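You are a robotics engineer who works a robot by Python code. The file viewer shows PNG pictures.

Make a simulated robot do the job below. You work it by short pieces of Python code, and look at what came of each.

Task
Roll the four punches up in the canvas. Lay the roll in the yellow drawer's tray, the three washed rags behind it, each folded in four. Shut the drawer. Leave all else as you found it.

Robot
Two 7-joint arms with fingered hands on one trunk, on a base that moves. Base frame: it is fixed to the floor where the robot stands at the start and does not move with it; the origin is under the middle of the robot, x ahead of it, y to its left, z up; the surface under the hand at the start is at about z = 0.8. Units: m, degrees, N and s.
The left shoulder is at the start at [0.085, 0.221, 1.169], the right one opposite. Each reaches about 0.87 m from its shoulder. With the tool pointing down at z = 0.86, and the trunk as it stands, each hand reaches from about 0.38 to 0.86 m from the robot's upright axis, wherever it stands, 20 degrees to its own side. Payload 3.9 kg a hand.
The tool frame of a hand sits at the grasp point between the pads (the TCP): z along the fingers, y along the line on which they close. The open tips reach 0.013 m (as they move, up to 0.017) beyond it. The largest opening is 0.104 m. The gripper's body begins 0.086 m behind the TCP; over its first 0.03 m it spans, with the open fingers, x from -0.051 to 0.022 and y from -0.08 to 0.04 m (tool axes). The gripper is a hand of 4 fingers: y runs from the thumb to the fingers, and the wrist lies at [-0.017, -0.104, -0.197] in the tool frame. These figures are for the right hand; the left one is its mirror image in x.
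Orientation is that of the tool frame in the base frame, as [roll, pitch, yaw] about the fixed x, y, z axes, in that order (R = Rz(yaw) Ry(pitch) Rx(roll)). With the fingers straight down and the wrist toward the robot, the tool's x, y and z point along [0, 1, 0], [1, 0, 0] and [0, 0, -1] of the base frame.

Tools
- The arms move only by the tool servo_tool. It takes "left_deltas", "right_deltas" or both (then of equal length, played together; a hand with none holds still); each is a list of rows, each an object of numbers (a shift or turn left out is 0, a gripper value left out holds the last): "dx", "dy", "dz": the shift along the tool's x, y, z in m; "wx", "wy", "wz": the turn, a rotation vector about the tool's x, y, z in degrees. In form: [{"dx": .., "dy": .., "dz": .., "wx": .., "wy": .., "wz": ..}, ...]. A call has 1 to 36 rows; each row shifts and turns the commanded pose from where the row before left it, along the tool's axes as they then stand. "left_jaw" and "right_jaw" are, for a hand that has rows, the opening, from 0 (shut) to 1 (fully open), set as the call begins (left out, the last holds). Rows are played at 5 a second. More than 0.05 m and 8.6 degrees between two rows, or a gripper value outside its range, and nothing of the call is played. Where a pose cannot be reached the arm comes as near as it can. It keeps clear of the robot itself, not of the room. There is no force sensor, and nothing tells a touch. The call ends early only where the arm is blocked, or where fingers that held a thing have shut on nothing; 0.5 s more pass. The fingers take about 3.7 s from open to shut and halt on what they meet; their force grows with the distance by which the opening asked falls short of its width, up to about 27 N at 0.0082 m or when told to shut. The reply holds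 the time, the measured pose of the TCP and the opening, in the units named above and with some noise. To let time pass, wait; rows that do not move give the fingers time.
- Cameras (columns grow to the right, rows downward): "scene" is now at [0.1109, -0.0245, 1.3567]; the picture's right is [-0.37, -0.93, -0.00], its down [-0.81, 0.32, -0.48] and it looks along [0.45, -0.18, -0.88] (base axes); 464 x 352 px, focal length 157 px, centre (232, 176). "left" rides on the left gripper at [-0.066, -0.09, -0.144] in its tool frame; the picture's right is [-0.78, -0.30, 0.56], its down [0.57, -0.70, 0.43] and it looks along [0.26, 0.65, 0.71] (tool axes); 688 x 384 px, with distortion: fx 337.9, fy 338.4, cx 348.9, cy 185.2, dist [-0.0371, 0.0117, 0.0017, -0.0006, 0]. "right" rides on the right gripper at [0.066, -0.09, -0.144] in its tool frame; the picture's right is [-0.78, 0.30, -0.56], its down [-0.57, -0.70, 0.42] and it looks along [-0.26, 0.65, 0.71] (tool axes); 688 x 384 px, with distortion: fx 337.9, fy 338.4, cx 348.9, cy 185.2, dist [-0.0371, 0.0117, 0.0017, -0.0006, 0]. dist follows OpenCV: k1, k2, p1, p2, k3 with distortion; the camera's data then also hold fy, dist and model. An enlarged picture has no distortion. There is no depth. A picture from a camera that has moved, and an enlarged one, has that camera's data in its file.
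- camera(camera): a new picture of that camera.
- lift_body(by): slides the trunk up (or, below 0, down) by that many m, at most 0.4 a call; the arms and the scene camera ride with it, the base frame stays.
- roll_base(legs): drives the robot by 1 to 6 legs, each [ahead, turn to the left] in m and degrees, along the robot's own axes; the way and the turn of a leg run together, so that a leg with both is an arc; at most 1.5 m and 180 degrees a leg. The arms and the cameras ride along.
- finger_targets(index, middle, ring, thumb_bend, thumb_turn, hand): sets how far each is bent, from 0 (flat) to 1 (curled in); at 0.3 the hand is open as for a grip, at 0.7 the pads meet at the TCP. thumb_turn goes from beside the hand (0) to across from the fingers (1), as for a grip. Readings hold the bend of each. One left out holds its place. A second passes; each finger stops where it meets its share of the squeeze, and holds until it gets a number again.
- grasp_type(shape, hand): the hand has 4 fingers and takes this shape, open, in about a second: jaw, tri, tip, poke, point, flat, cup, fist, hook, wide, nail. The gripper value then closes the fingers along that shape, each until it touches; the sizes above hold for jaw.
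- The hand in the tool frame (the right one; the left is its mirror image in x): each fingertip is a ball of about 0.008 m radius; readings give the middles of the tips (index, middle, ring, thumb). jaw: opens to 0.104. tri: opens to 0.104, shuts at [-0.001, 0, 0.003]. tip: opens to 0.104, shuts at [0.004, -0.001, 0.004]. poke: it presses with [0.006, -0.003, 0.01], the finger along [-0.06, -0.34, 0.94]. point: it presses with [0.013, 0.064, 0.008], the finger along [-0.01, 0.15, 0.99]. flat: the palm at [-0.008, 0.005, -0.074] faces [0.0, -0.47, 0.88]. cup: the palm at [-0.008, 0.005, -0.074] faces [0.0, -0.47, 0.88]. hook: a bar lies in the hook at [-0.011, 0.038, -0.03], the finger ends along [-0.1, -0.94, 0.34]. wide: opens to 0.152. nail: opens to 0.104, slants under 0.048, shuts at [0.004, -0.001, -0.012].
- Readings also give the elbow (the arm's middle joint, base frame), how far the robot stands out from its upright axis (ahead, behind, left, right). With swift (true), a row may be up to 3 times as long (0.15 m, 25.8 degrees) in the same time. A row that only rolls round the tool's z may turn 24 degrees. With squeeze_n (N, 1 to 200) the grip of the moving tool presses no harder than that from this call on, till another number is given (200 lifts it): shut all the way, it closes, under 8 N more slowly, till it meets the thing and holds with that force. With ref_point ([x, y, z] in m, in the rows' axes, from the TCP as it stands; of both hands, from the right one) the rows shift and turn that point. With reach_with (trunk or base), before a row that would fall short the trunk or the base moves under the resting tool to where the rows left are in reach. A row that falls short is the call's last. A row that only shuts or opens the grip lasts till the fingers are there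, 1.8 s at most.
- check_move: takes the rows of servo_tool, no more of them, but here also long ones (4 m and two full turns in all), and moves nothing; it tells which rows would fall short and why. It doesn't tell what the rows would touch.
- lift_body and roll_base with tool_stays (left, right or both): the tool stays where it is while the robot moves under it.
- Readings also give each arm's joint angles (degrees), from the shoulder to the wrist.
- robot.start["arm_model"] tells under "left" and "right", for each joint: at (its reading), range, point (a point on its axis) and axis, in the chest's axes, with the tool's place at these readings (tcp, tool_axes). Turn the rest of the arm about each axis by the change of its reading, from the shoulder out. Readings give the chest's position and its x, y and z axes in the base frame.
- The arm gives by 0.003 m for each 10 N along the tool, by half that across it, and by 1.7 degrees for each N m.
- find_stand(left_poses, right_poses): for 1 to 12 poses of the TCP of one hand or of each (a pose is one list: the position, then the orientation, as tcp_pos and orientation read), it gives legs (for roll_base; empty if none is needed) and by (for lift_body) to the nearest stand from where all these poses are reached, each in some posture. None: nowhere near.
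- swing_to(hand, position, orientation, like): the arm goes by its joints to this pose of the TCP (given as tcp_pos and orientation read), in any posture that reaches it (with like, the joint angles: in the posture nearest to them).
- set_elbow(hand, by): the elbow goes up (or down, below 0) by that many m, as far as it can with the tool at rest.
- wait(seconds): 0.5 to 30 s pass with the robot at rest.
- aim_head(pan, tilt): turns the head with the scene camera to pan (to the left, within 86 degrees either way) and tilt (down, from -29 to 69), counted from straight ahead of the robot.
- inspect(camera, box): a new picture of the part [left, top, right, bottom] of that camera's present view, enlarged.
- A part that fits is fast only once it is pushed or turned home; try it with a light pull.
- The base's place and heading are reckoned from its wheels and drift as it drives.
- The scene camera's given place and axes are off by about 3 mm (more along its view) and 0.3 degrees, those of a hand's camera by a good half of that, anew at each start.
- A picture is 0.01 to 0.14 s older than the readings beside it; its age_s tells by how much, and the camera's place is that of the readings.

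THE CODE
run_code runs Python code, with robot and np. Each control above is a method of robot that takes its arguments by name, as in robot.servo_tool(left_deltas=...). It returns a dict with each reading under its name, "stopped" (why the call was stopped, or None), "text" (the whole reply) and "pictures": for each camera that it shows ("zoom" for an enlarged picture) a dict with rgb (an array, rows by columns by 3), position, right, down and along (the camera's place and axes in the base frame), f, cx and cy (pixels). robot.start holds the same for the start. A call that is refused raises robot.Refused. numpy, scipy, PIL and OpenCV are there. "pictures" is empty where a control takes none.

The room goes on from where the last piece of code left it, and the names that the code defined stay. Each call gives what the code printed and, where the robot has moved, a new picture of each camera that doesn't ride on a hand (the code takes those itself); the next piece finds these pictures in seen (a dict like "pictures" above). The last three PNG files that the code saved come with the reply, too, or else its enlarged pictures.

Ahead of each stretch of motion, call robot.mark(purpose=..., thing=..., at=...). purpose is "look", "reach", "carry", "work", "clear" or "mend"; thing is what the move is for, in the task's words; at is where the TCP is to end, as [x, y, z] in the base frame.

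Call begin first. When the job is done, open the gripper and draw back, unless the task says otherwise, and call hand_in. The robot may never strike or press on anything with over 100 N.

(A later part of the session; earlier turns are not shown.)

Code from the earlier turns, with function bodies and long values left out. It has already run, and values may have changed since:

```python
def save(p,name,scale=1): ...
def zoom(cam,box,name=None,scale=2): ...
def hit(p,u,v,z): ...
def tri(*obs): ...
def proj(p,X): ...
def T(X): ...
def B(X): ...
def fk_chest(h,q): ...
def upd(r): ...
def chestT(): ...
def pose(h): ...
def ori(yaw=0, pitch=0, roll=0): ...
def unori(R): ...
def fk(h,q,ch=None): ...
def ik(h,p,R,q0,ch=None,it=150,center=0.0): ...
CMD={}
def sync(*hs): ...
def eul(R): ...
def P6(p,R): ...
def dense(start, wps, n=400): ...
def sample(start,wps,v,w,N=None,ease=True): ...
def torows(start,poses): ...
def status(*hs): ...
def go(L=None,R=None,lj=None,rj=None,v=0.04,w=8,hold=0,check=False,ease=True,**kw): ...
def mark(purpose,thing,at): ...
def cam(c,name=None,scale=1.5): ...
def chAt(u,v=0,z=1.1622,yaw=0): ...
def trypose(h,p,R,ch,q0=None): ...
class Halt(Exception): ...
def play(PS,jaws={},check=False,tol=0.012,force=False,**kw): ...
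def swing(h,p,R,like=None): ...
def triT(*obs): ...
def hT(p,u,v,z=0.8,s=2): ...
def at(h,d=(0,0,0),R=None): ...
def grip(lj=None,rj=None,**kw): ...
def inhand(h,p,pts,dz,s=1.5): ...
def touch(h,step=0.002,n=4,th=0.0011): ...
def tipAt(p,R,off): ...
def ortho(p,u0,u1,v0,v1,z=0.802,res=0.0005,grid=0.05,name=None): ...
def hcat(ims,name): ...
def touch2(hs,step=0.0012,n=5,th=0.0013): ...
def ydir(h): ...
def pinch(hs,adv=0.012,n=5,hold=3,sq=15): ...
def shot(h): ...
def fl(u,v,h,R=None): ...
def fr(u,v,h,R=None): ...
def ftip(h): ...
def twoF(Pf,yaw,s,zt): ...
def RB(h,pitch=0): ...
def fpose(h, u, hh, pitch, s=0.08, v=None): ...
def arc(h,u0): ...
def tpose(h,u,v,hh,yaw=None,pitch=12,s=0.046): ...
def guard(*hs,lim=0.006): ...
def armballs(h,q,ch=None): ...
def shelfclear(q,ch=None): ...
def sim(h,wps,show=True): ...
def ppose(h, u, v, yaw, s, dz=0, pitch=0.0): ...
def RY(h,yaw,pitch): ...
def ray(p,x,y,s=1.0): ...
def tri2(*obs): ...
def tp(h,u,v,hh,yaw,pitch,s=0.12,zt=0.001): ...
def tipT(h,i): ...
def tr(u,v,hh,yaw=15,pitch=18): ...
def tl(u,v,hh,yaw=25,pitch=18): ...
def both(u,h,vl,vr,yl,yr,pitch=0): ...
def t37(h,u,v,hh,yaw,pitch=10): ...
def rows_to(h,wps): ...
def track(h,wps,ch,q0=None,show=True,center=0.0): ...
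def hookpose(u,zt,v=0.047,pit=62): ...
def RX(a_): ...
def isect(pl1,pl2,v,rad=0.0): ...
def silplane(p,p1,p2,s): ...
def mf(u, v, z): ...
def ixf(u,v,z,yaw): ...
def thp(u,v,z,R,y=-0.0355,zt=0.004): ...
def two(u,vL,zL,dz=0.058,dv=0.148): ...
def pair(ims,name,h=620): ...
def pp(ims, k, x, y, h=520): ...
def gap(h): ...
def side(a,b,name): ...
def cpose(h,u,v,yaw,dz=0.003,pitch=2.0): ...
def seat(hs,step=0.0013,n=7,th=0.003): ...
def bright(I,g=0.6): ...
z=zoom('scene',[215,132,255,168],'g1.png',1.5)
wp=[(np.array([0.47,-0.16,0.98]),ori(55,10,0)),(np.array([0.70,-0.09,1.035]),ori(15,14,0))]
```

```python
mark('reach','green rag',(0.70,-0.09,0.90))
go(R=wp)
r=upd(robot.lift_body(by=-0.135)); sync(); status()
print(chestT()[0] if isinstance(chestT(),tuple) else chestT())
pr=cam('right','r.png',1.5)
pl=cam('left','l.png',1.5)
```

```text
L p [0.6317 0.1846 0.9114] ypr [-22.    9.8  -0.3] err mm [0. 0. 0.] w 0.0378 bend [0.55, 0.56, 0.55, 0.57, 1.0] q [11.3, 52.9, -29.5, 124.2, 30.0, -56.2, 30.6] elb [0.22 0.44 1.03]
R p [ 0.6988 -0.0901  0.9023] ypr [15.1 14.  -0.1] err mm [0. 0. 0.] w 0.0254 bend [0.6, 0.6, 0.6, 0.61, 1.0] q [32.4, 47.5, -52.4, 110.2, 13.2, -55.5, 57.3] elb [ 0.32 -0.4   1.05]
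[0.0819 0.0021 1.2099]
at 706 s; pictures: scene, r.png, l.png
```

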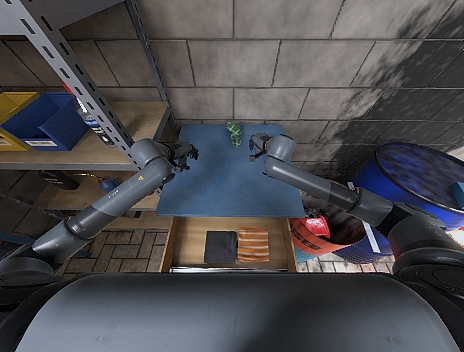

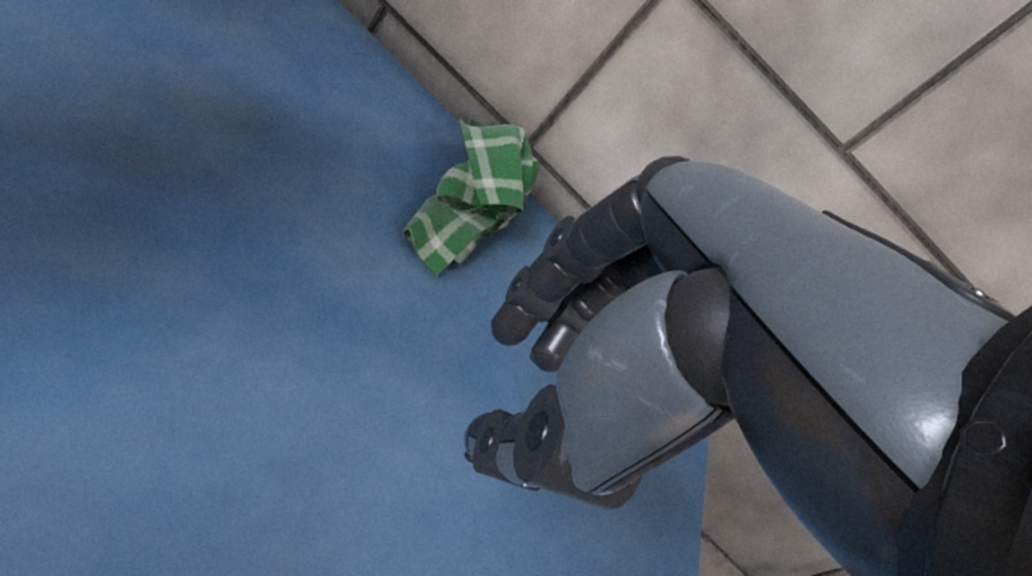

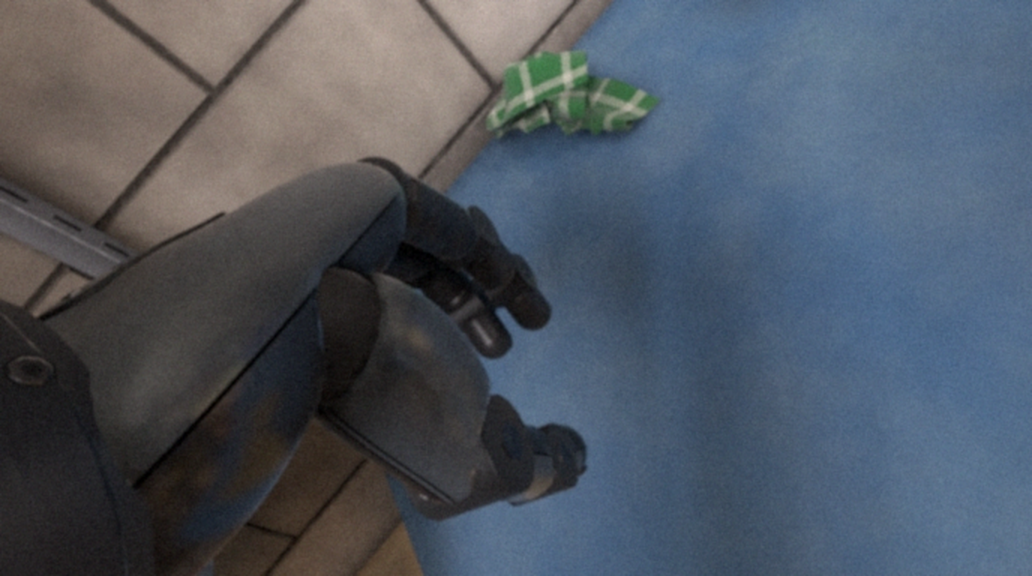

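```python
zr=zoom('right',[245,70,385,195],'zr.png',1.5)
zl=zoom('left',[310,15,455,110],'zl.png',1.5)
zs=zoom('scene',[214,116,254,154],'zs.png',1.5)
print(np.asarray(zr['rgb']).shape,np.asarray(zl['rgb']).shape,np.asarray(zs['rgb']).shape)
```

```text
(382, 688, 3) (382, 688, 3) (352, 464, 3)
at 706 s; pictures: zr.png, zl.png, zs.png
```

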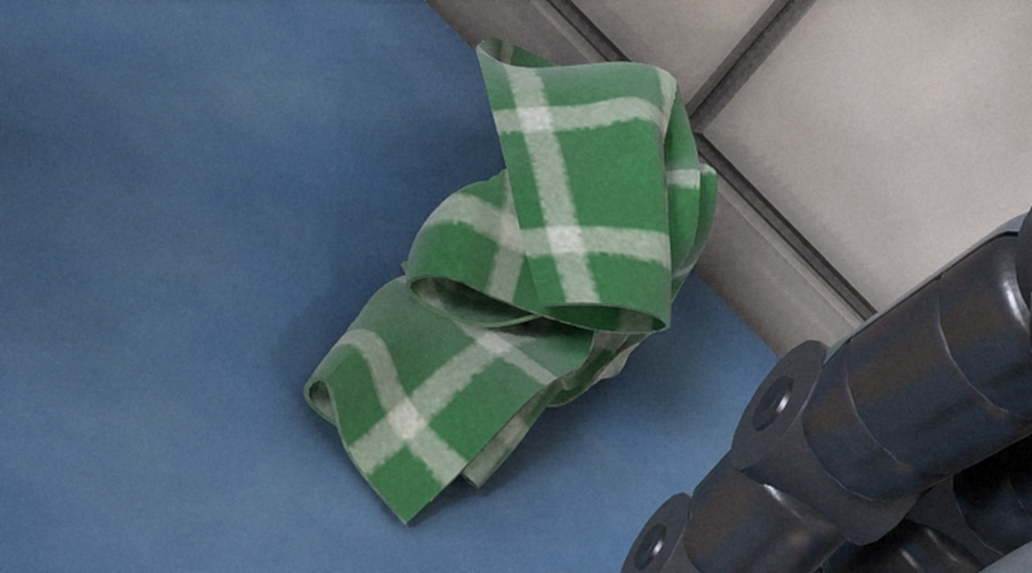

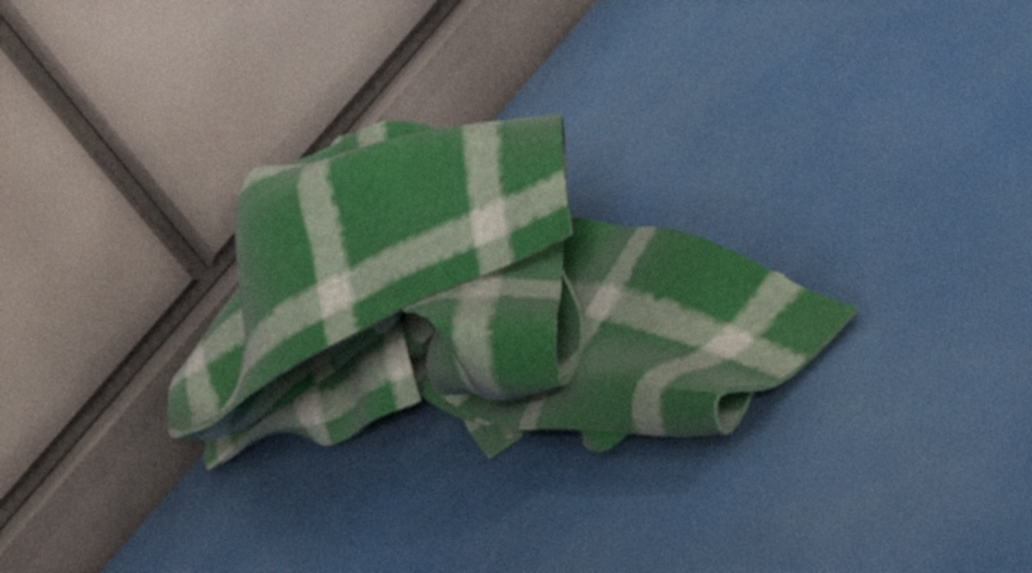

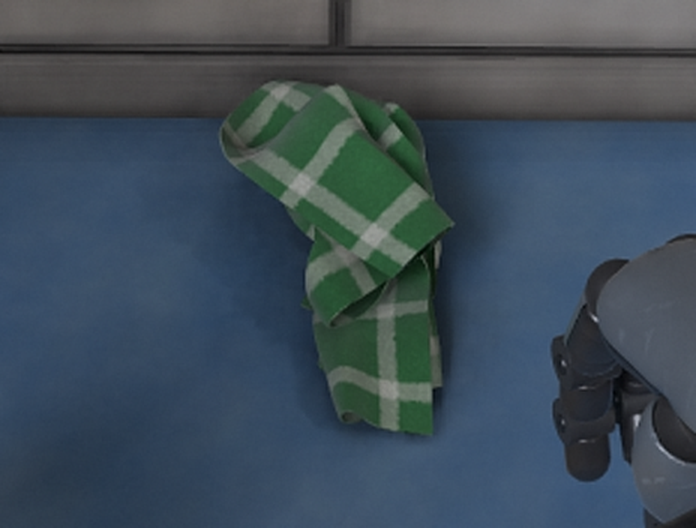

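```python
print('c1',tri2((zr,408,525,1.5),(zl,857,312,1.5)),tri2((zr,408,525,1.5),(zs,432,434,1.5)))
print('c2',tri2((zr,478,488,1.5),(zs,442,388,1.5)))
print('fold',tri2((zr,308,390,1.5),(zl,725,430,1.5)))
print('cross1',tri2((zr,402,420,1.5),(zl,733,343,1.5)))
print('cross2',tri2((zr,490,343,1.5),(zl,603,300,1.5)))
print('top corner',tri2((zr,540,305,1.5),(zl,570,235,1.5)))
print('top fold',tri2((zr,668,322,1.5),(zl,562,117,1.5)))
print('loop',tri2((zr,410,282,1.5),(zl,562,385,1.5)))
print('left corner',hT(zl,492,457,0.805,1.5),hT(zl,208,468,0.805,1.5),hT(zl,420,402,0.81,1.5))
```

```text
c1 (array([ 0.8269, -0.0325,  0.8068]), np.float64(0.9)) (array([ 0.8053, -0.0335,  0.8217]), np.float64(1.6))
c2 (array([ 0.8241, -0.0375,  0.827 ]), np.float64(1.3))
fold (array([0.8311, 0.0034, 0.8102]), np.float64(0.5))
cross1 (array([ 0.8426, -0.0145,  0.8143]), np.float64(1.1))
cross2 (array([ 0.8782, -0.0133,  0.8235]), np.float64(1.8))
top corner (array([ 0.8802, -0.0161,  0.8392]), np.float64(1.6))
top fold (array([ 0.9005, -0.0396,  0.8492]), np.float64(1.4))
loop (array([0.8711, 0.0092, 0.8229]), np.float64(0.6))
left corner [0.9058 0.0189 0.805 ] [1.0227 0.0439 0.805 ] [0.9419 0.0118 0.81  ]
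at 706 s; pictures: none, as the robot has not moved
```

```python
for yw,pt in[(-10,28),(0,30),(-20,28)]:
    print(yw,pt)
    track('right',[t37('right',0.825,-0.035,0.03,yw,pt),t37('right',0.835,-0.026,0.0,yw,pt),t37('right',0.72,-0.12,0.0,yw+10,pt-6),t37('right',0.60,-0.20,0.0,yw+25,pt-10)],chestT(),center=0.01)
```

```text
-10 28
r [ 0.85 -0.04  0.86] err 0.000 q [ 45.  12. -53.  54. -23. -52.  87.] elb [ 0.39 -0.23  1.02] wr [ 0.66 -0.02  0.98] 
r [ 0.86 -0.03  0.83] err 0.000 q [ 48.   7. -55.  42. -27. -46.  94.] elb [ 0.39 -0.2   1.03] wr [ 0.67 -0.01  0.95] 
r [ 0.74 -0.12  0.82] err 0.000 q [ 23.  32. -47.  89. -16. -48.  71.] elb [ 0.3  -0.34  0.98] wr [ 0.57 -0.14  0.97] 
r [ 0.62 -0.19  0.82] err 0.000 q [  4.  57. -42. 114.  -5. -35.  61.] elb [ 0.2  -0.45  1.04] wr [ 0.47 -0.25  0.98] 
0 30
r [ 0.85 -0.04  0.86] err 0.000 q [ 42.  15. -51.  58. -26. -41.  82.] elb [ 0.37 -0.25  1.01] wr [ 0.66 -0.05  0.97] 
r [ 0.86 -0.03  0.83] err 0.000 q [ 44.  11. -51.  46. -32. -35.  90.] elb [ 0.38 -0.22  1.02] wr [ 0.67 -0.04  0.94] 
r [ 0.74 -0.12  0.82] err 0.000 q [ 23.  36. -48.  90. -13. -37.  66.] elb [ 0.29 -0.36  0.99] wr [ 0.57 -0.16  0.96] 
r [ 0.62 -0.19  0.82] err 0.000 q [  6.  63. -45. 112.  -2. -22.  59.] elb [ 0.2  -0.47  1.06] wr [ 0.48 -0.27  0.97] 
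-20 28
r [ 0.85 -0.04  0.86] err 0.000 q [ 49.   8. -54.  48. -24. -60.  93.] elb [ 0.39 -0.2   1.03] wr [0.67 0.   0.98] 
r [ 0.86 -0.03  0.83] err 0.000 q [ 52.   2. -57.  33. -25. -54. 100.] elb [ 0.4  -0.16  1.04] wr [0.68 0.01 0.95] 
r [ 0.74 -0.12  0.82] err 0.000 q [ 24.  27. -47.  87. -21. -58.  77.] elb [ 0.3  -0.32  0.98] wr [ 0.57 -0.11  0.97] 
r [ 0.62 -0.2   0.82] err 0.000 q [  2.  51. -40. 114. -11. -45.  66.] elb [ 0.19 -0.43  1.01] wr [ 0.47 -0.23  0.98]
at 706 s; pictures: none, as the robot has not moved
```

```python
mark('reach','green rag corner',(0.86,-0.03,0.83))
go(R=[t37('right',0.805,-0.04,0.04,0,26),t37('right',0.833,-0.027,0.018,-3,28)],rj=0.37,v=0.035,hold=1)
status('right')
print([np.round(tipT('right',i),4) for i in range(4)])
pr=cam('right'); zr=zoom('right',[210,150,430,330],'zr.png',1.5)
zl=zoom('left',[330,15,520,130],'zl.png',1.5)
```

```text
R p [ 0.8555 -0.0284  0.8435] ypr [-2.7 28.  -0.1] err mm [ 0.1 -0.2 -0.3] w 0.0359 bend [0.55, 0.55, 0.55, 0.56, 1.0] q [46.7, 13.5, -55.8, 51.5, -22.0, -42.4, 86.5] elb [ 0.39 -0.23  1.03]
[array([ 0.882 , -0.0202,  0.8525]), array([ 0.8807, -0.0407,  0.8525]), array([ 0.8779, -0.0617,  0.8557]), array([ 0.8322, -0.0278,  0.8278])]
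at 708 s; pictures: scene, zr.png, zl.png
```

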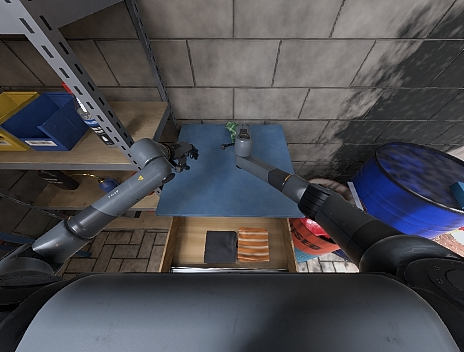

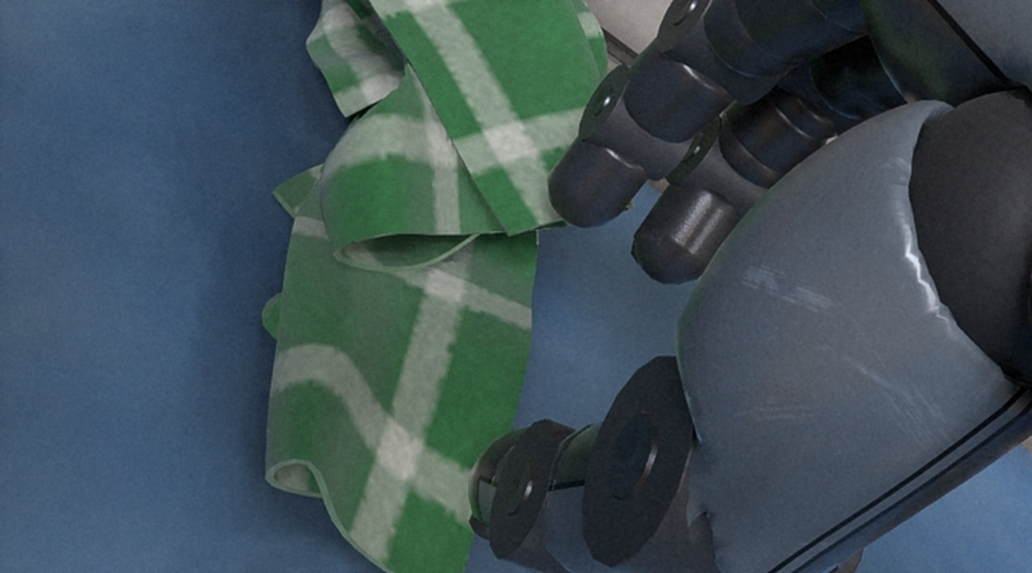

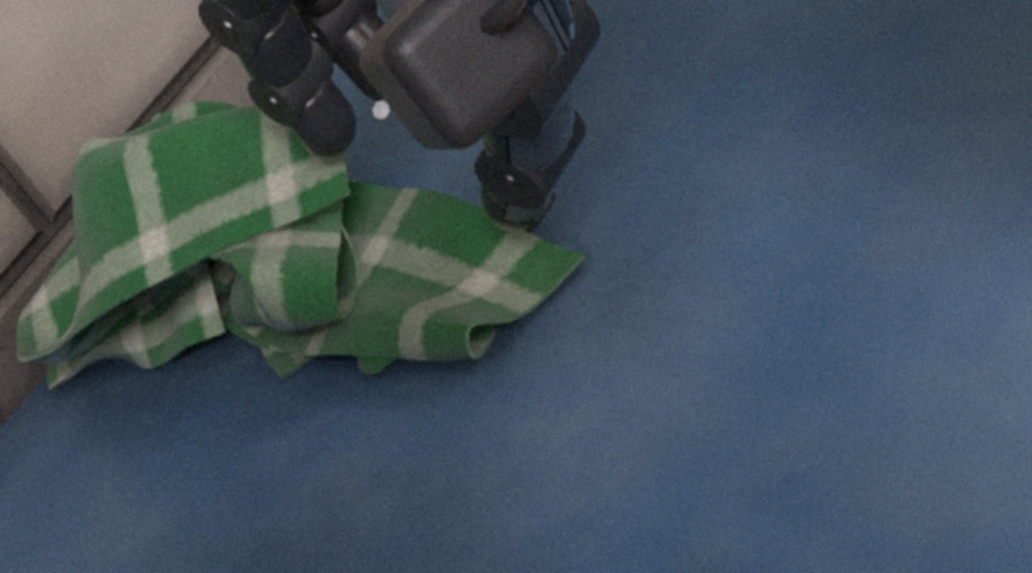

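```python
mark('work','green rag corner',(0.62,-0.19,0.82))
go(R=t37('right',0.835,-0.026,0.002,-3,28),v=0.012)
seat(['right'],th=0.0022)
dz=CMD['right'][0][2]-t37('right',0.835,-0.026,0.0,-3,28)[0][2]
print(dz, np.round(tipT('right',3),4))
go(R=t37('right',0.795,-0.058,dz,0,26),v=0.015)
status('right')
zl=zoom('left',[330,0,560,130],'zl.png',1.5)
```

```text
right z 0.8260 cmd 0.8237 [0.55, 0.55, 0.55, 0.56, 1.0]
-0.0021599999999999397 [ 0.8357 -0.026   0.8115]
R p [ 0.8182 -0.0572  0.8263] ypr [-0.3 26.2  0.2] err mm [0.3 0.8 3.4] w 0.0389 bend [0.55, 0.55, 0.55, 0.55, 1.0] q [39.3, 21.7, -55.9, 65.1, -20.2, -43.1, 83.4] elb [ 0.36 -0.28  1.01]
at 711 s; pictures: scene, zl.png
```

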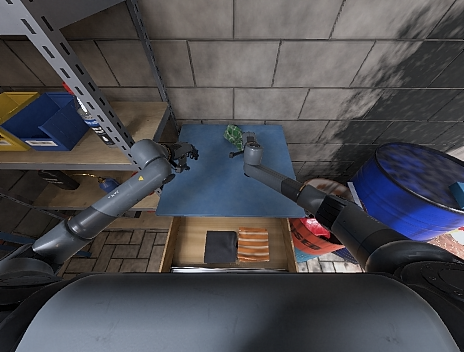

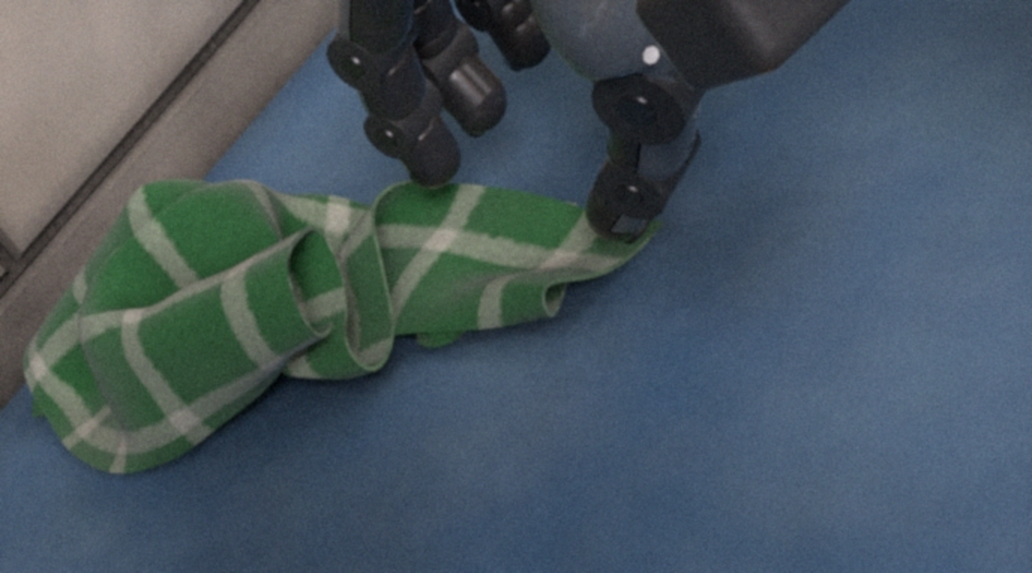

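```python
go(R=[t37('right',0.72,-0.115,-0.0026,8,22),t37('right',0.64,-0.17,-0.003,15,18)],v=0.025)
status('right')
zs=zoom('scene',[190,115,290,190],'zs.png',2)
pl=cam('left','l.png',1.5)
```

```text
R p [ 0.6644 -0.1621  0.8231] ypr [15.1 18.4  0.1] err mm [0.5 1.5 4.4] w 0.0394 bend [0.55, 0.55, 0.55, 0.55, 1.0] q [19.2, 57.0, -54.8, 107.1, -5.7, -35.7, 71.3] elb [ 0.26 -0.44  1.05]
at 714 s; pictures: scene, zs.png, l.png
```

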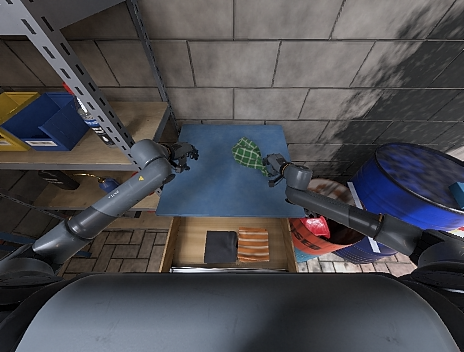

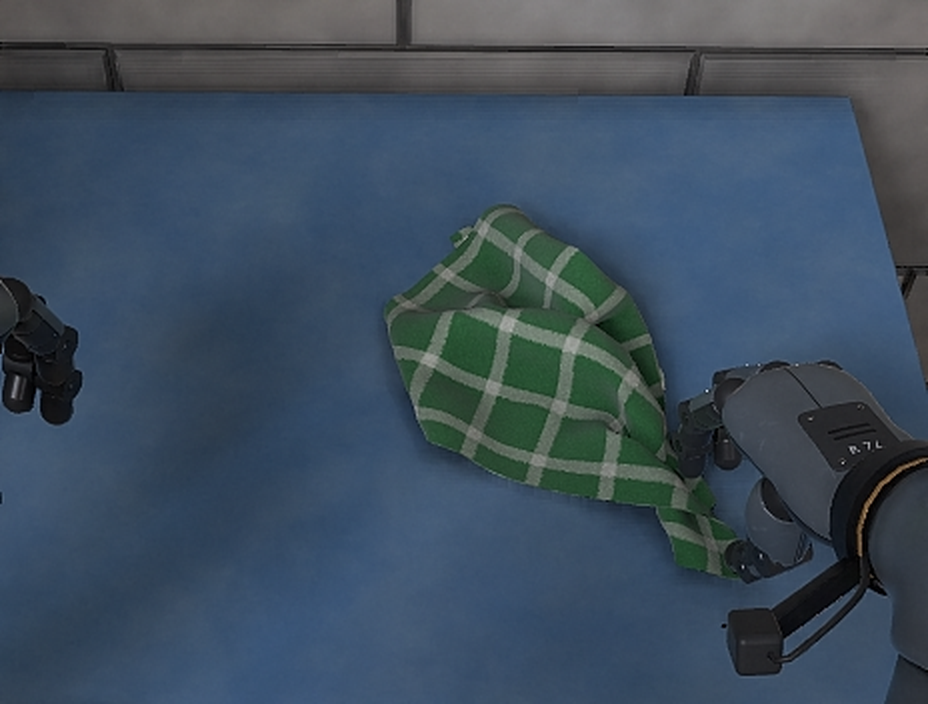

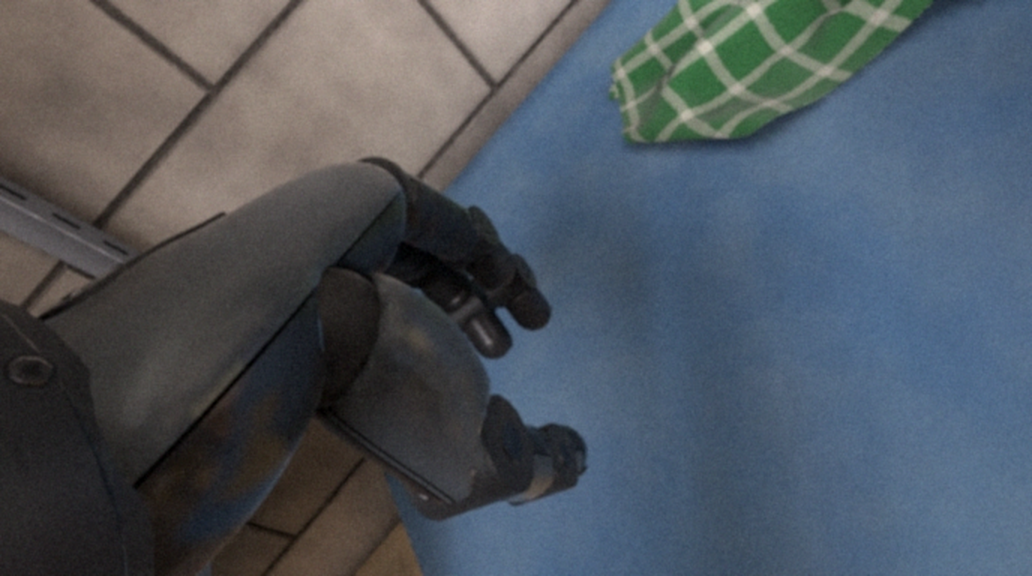

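```python
pr=cam('right','r.png',1.5)
zs=zoom('scene',[226,131,280,180],'zs.png',2)
I=ortho(zs,0.6,1.0,-0.25,0.1,z=0.806,res=0.0005,name='o.png')
```

```text
at 714 s; pictures: r.png, zs.png, o.png
```

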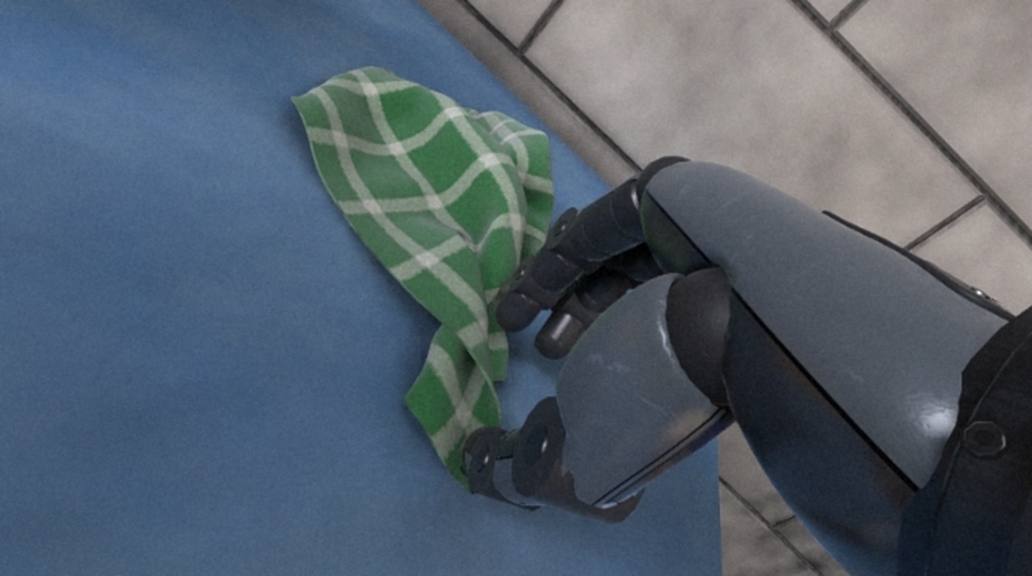

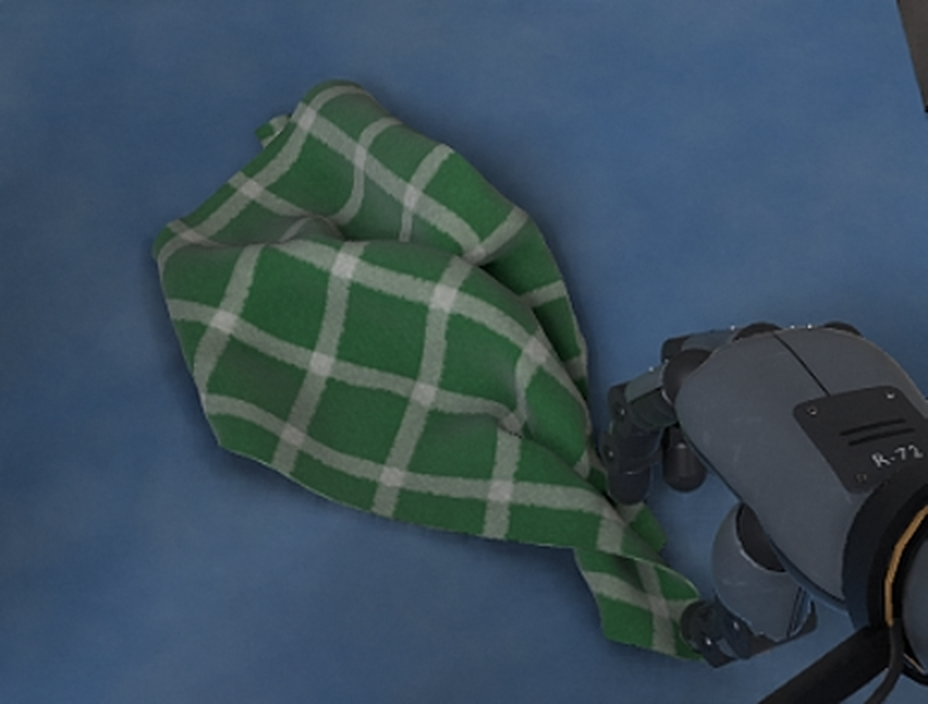

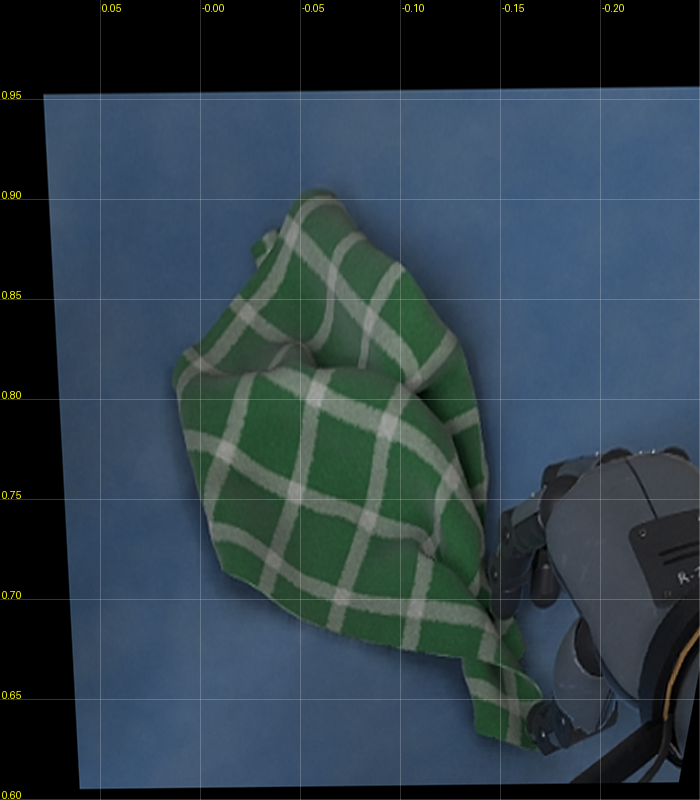

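```python
wp=[t37('right',0.58,-0.235,-0.002,32,17),t37('right',0.50,-0.268,-0.0015,52,16)]
track('right',wp,chestT(),center=0.01)
mark('work','green rag corner',wp[-1][0])
go(R=wp,v=0.025)
status('right')
zs=zoom('scene',[230,145,305,210],'zs.png',2)
pr=cam('right','r.png',1.5)
I=ortho(zs,0.46,0.9,-0.3,0.05,z=0.806,res=0.0005,name='o.png')
```

```text
r [ 0.6  -0.22  0.82] err 0.000 q [ 11.  75. -53. 112.  -1. -11.  64.] elb [ 0.21 -0.49  1.12] wr [ 0.48 -0.32  0.98] 
r [ 0.52 -0.25  0.82] err 0.000 q [  3.  89. -52. 114.  -4.  13.  57.] elb [ 0.18 -0.51  1.18] wr [ 0.43 -0.38  0.98] 
R p [ 0.516  -0.2476  0.8232] ypr [52.  16.1 -0.3] err mm [0.6 0.6 3.9] w 0.0389 bend [0.55, 0.55, 0.55, 0.55, 1.0] q [1.7, 88.7, -50.6, 114.4, -5.5, 12.9, 58.6] elb [ 0.18 -0.51  1.18]
at 716 s; pictures: scene, zs.png, r.png, o.png
```

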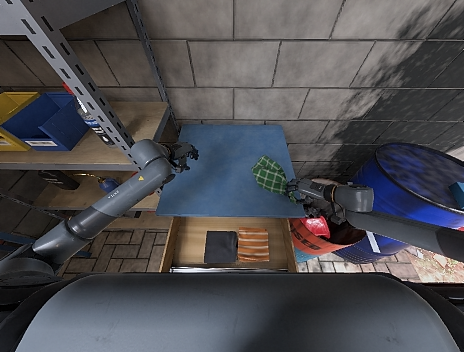

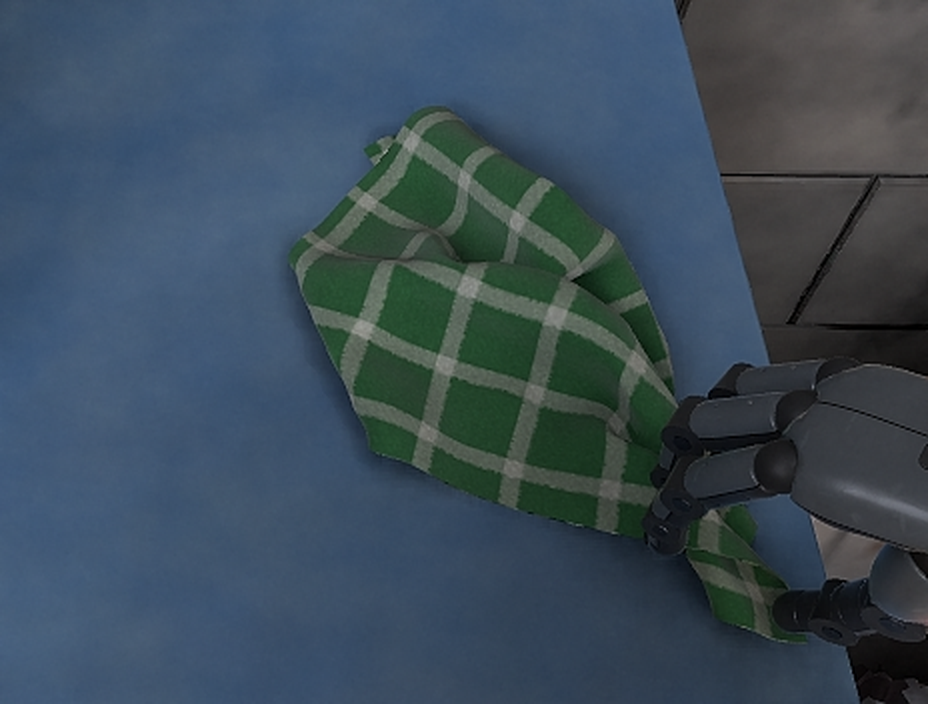

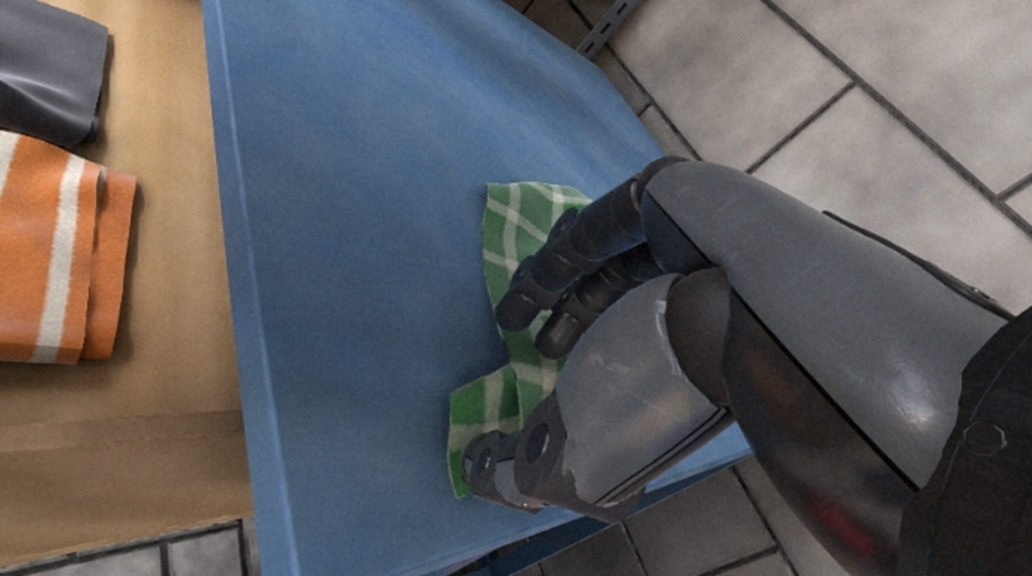

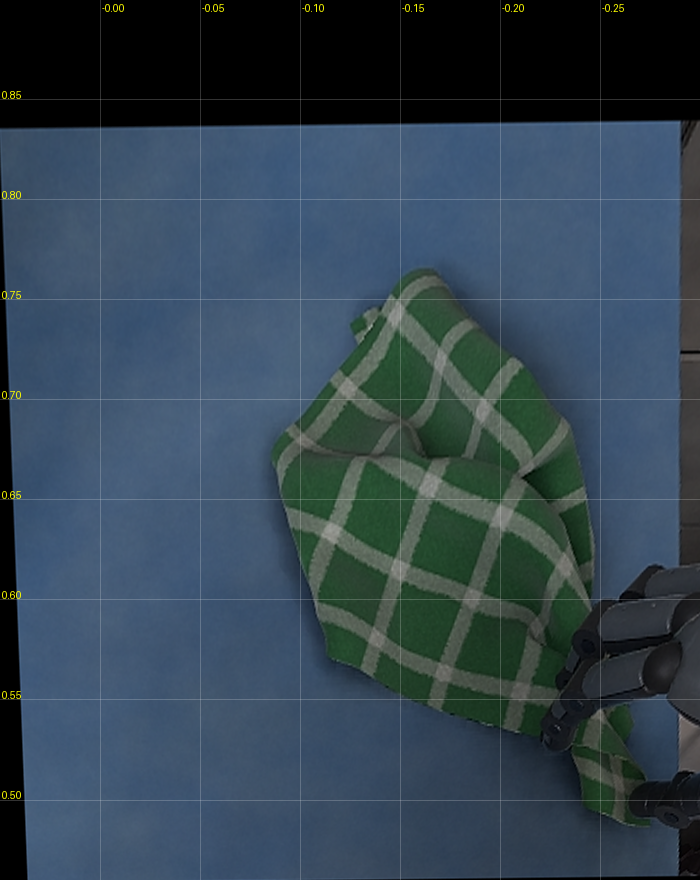

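```python
z1=zoom('scene',[250,152,274,170],'z1.png',2)
z2=zoom('right',[270,100,420,340],'z2.png',1.5)
```

```text
at 716 s; pictures: z1.png, z2.png
```

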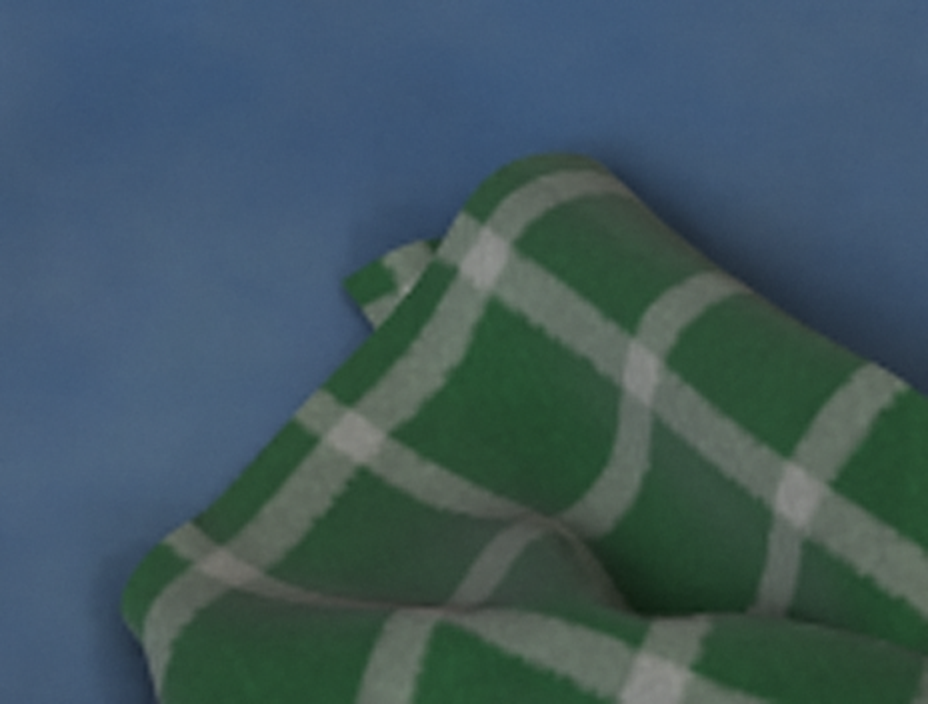

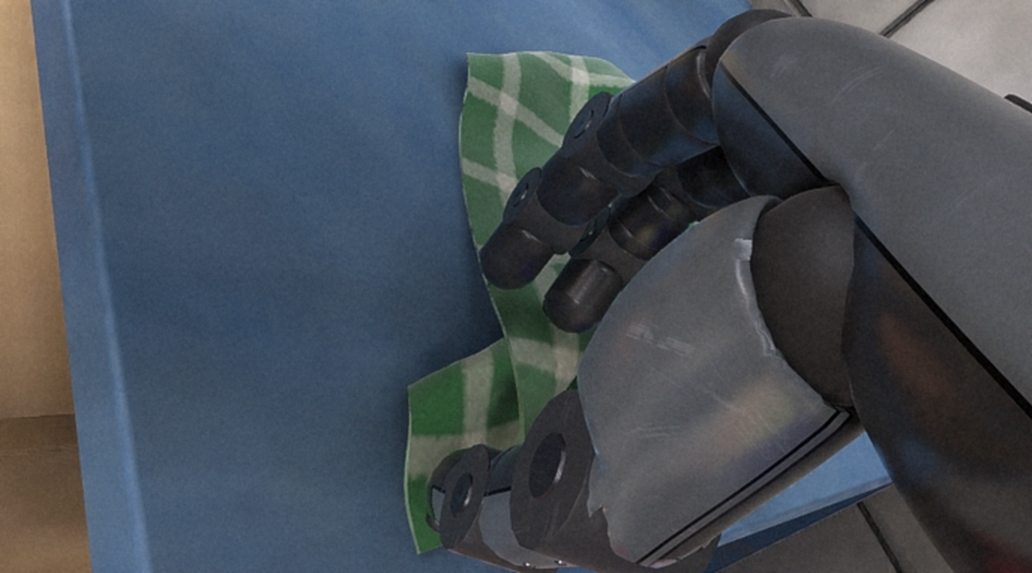

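```python
for yi,pt in[(15,30),(25,28)]:
    print(yi,pt)
    track('left',[t37('left',0.68,-0.085,0.05,yi,pt),t37('left',0.70,-0.115,0.0,yi,pt),t37('left',0.71,0.03,0.0,yi-8,pt-6),t37('left',0.70,0.18,0.0,0,pt-10)],chestT(),center=0.01)
```

```text
15 30
l [ 0.7  -0.09  0.88] err 0.000 q [ 27.   9. -53.  85. -30. -49.  64.] elb [0.3  0.24 0.96] wr [ 0.52 -0.03  1.  ] clr 0.064
l [ 0.72 -0.12  0.83] err 0.000 q [ 32.   3. -56.  67. -37. -42.  76.] elb [0.32 0.2  0.97] wr [ 0.54 -0.06  0.95] clr 0.230
l [0.73 0.03 0.83] err 0.000 q [ 25.  19. -50.  84. -22. -47.  67.] elb [0.3  0.29 0.97] wr [0.56 0.07 0.97] clr 0.184
l [0.72 0.18 0.83] err 0.000 q [ 17.  34. -40.  95. -10. -47.  61.] elb [0.26 0.37 0.98] wr [0.56 0.2  0.98] clr 0.084
25 28
l [ 0.7  -0.09  0.88] err 0.000 q [ 28.  12. -52.  87. -17. -42.  52.] elb [0.31 0.25 0.97] wr [ 0.54 -0.    1.  ] clr 0.062
l [ 0.72 -0.12  0.83] err 0.000 q [ 31.   5. -53.  70. -25. -33.  61.] elb [0.32 0.22 0.97] wr [ 0.56 -0.03  0.95] clr 0.216
l [0.73 0.02 0.83] err 0.000 q [ 27.  24. -50.  86.  -9. -41.  56.] elb [0.31 0.31 0.98] wr [0.57 0.09 0.97] clr 0.163
l [0.72 0.18 0.83] err 0.000 q [ 18.  34. -40.  95.  -7. -49.  59.] elb [0.26 0.37 0.98] wr [0.56 0.2  0.98] clr 0.084
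at 716 s; pictures: none, as the robot has not moved
```

```python
mark('reach','green rag edge',(0.70,-0.09,0.87))
go(L=[t37('left',0.685,-0.085,0.045,18,28)],R=[at('right',(0,0,0.03)),t37('right',0.52,-0.262,0.075,52,16)],v=0.04,hold=1)
status()
pl=cam('left','l.png',1.5)
zs=zoom('scene',[230,145,305,210],'zs.png',2)
pr=cam('right','r.png',1.5)
```

```text
L p [ 0.7054 -0.0919  0.8731] ypr [-18.1  27.9   0.2] err mm [-1.   0.  -1.5] w 0.0378 bend [0.55, 0.56, 0.55, 0.57, 1.0] q [29.2, 10.8, -54.1, 84.3, -23.6, -47.4, 62.0] elb [0.31 0.24 0.97]
R p [ 0.5355 -0.2422  0.8945] ypr [51.8 16.2  0.1] err mm [ 0.   0.  -1.3] w 0.0392 bend [0.55, 0.55, 0.55, 0.55, 1.0] q [9.0, 99.0, -50.9, 120.4, -5.2, 14.1, 69.0] elb [ 0.19 -0.51  1.24]
at 719 s; pictures: scene, l.png, zs.png, r.png
```

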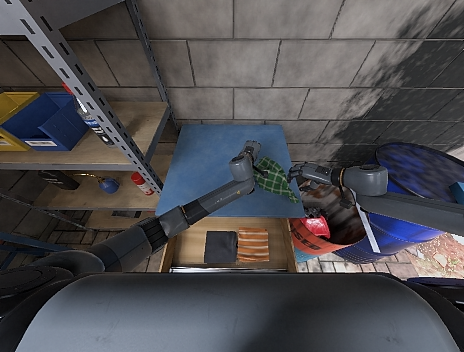

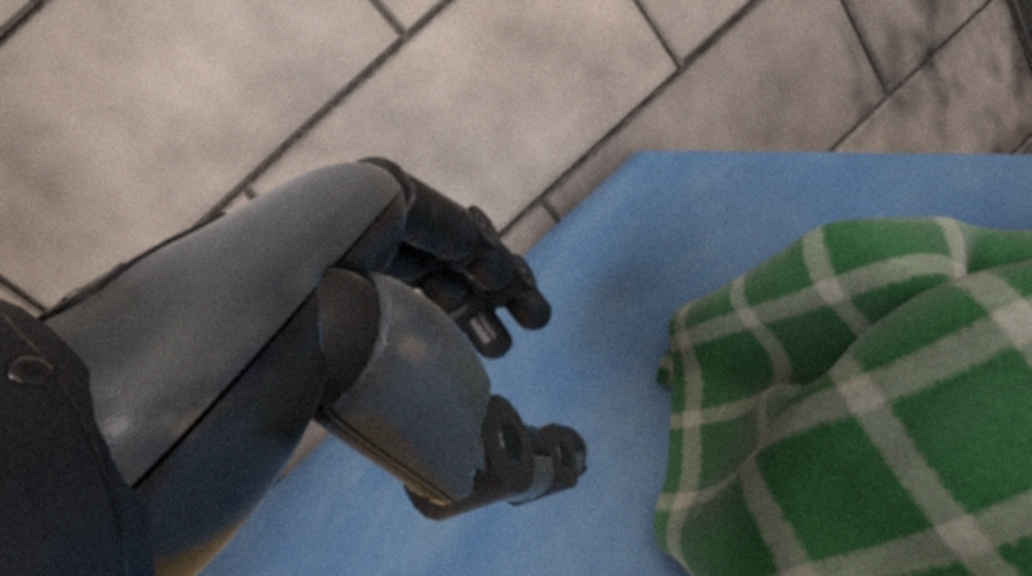

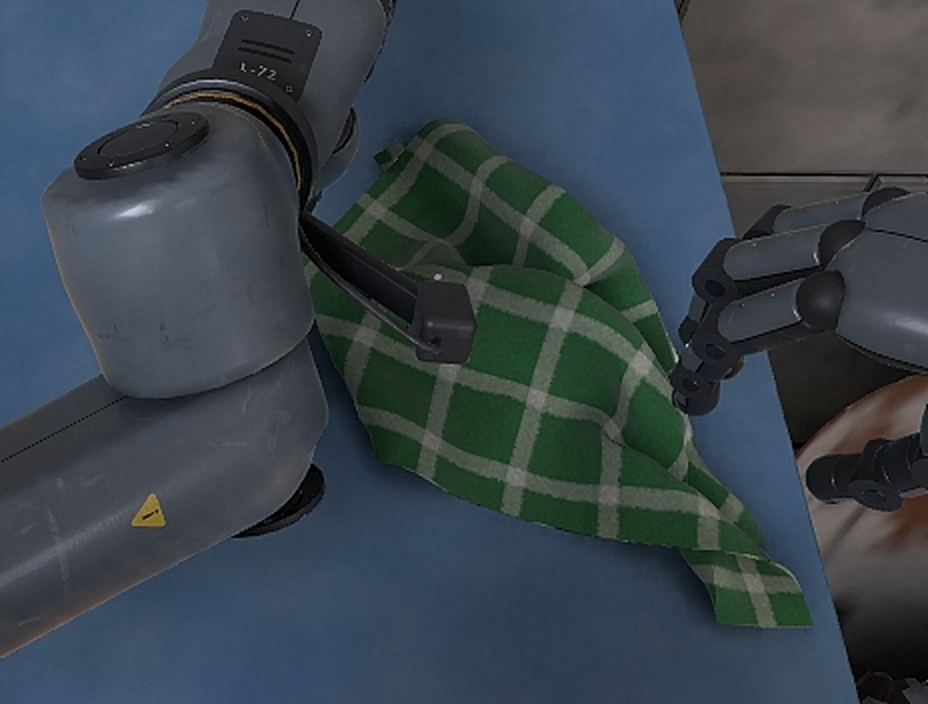

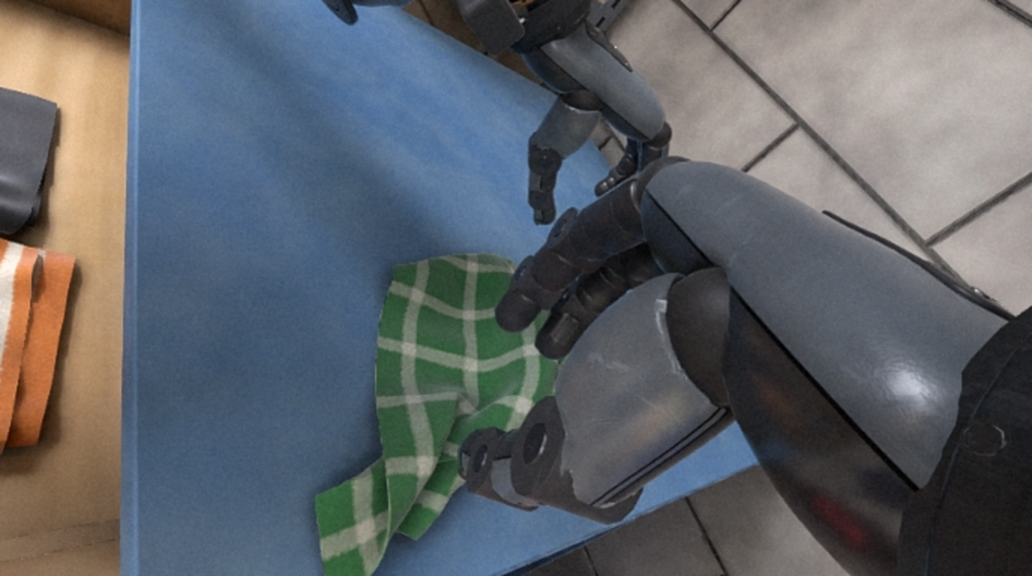

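```python
print('x5',tri2((pl,692,417,1.5),(zs,377,208,2)))
print('x6',tri2((pl,680,342,1.5),(zs,425,147,2)))
print('x4 by plane',hT(pl,682,500,0.812,1.5),'edge5',hT(pl,669,422,0.812,1.5))
print('c3',tri2((pl,656,378,1.5),(zs,374,157,2)))
print('ridge',tri2((pl,858,388,1.5),(zs,478,287,2)))
```

```text
x5 (array([ 0.6818, -0.1235,  0.8317]), np.float64(1.2))
x6 (array([ 0.7139, -0.145 ,  0.8349]), np.float64(1.4))
x4 by plane [ 0.6786 -0.1028  0.812 ] edge5 [ 0.7109 -0.1191  0.812 ]
c3 (array([ 0.713 , -0.1256,  0.8299]), np.float64(1.5))
ridge (array([ 0.6339, -0.1575,  0.8427]), np.float64(3.5))
at 719 s; pictures: none, as the robot has not moved
```

```python
mark('work','green rag edge',(0.72,0.03,0.83))
go(L=[t37('left',0.690,-0.118,0.025,18,28),t37('left',0.692,-0.121,0.002,18,28)],v=0.02)
seat(['left'],th=0.0025)
dz=CMD['left'][0][2]-t37('left',0.692,-0.121,0.0,18,28)[0][2]
print(dz, np.round(tipT('left',3),4))
go(L=t37('left',0.70,-0.02,dz-0.0005,12,24),v=0.02)
status('left')
zs=zoom('scene',[215,140,305,210],'zs.png',2)
pr=cam('right','r.png',1.5)
pl=cam('left','l.png',1.5)
```

```text
left z 0.8298 cmd 0.8262 [0.55, 0.56, 0.55, 0.55, 1.0]
-0.0034599999999999076 [ 0.6914 -0.1207  0.8143]
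L p [ 0.7216 -0.0276  0.8298] ypr [-12.1  24.3  -0.4] err mm [-1.3 -2.7  5.7] w 0.0394 bend [0.55, 0.56, 0.55, 0.54, 1.0] q [28.7, 16.9, -54.4, 81.9, -21.2, -46.3, 67.7] elb [0.31 0.27 0.97]
at 724 s; pictures: scene, zs.png, r.png, l.png
```

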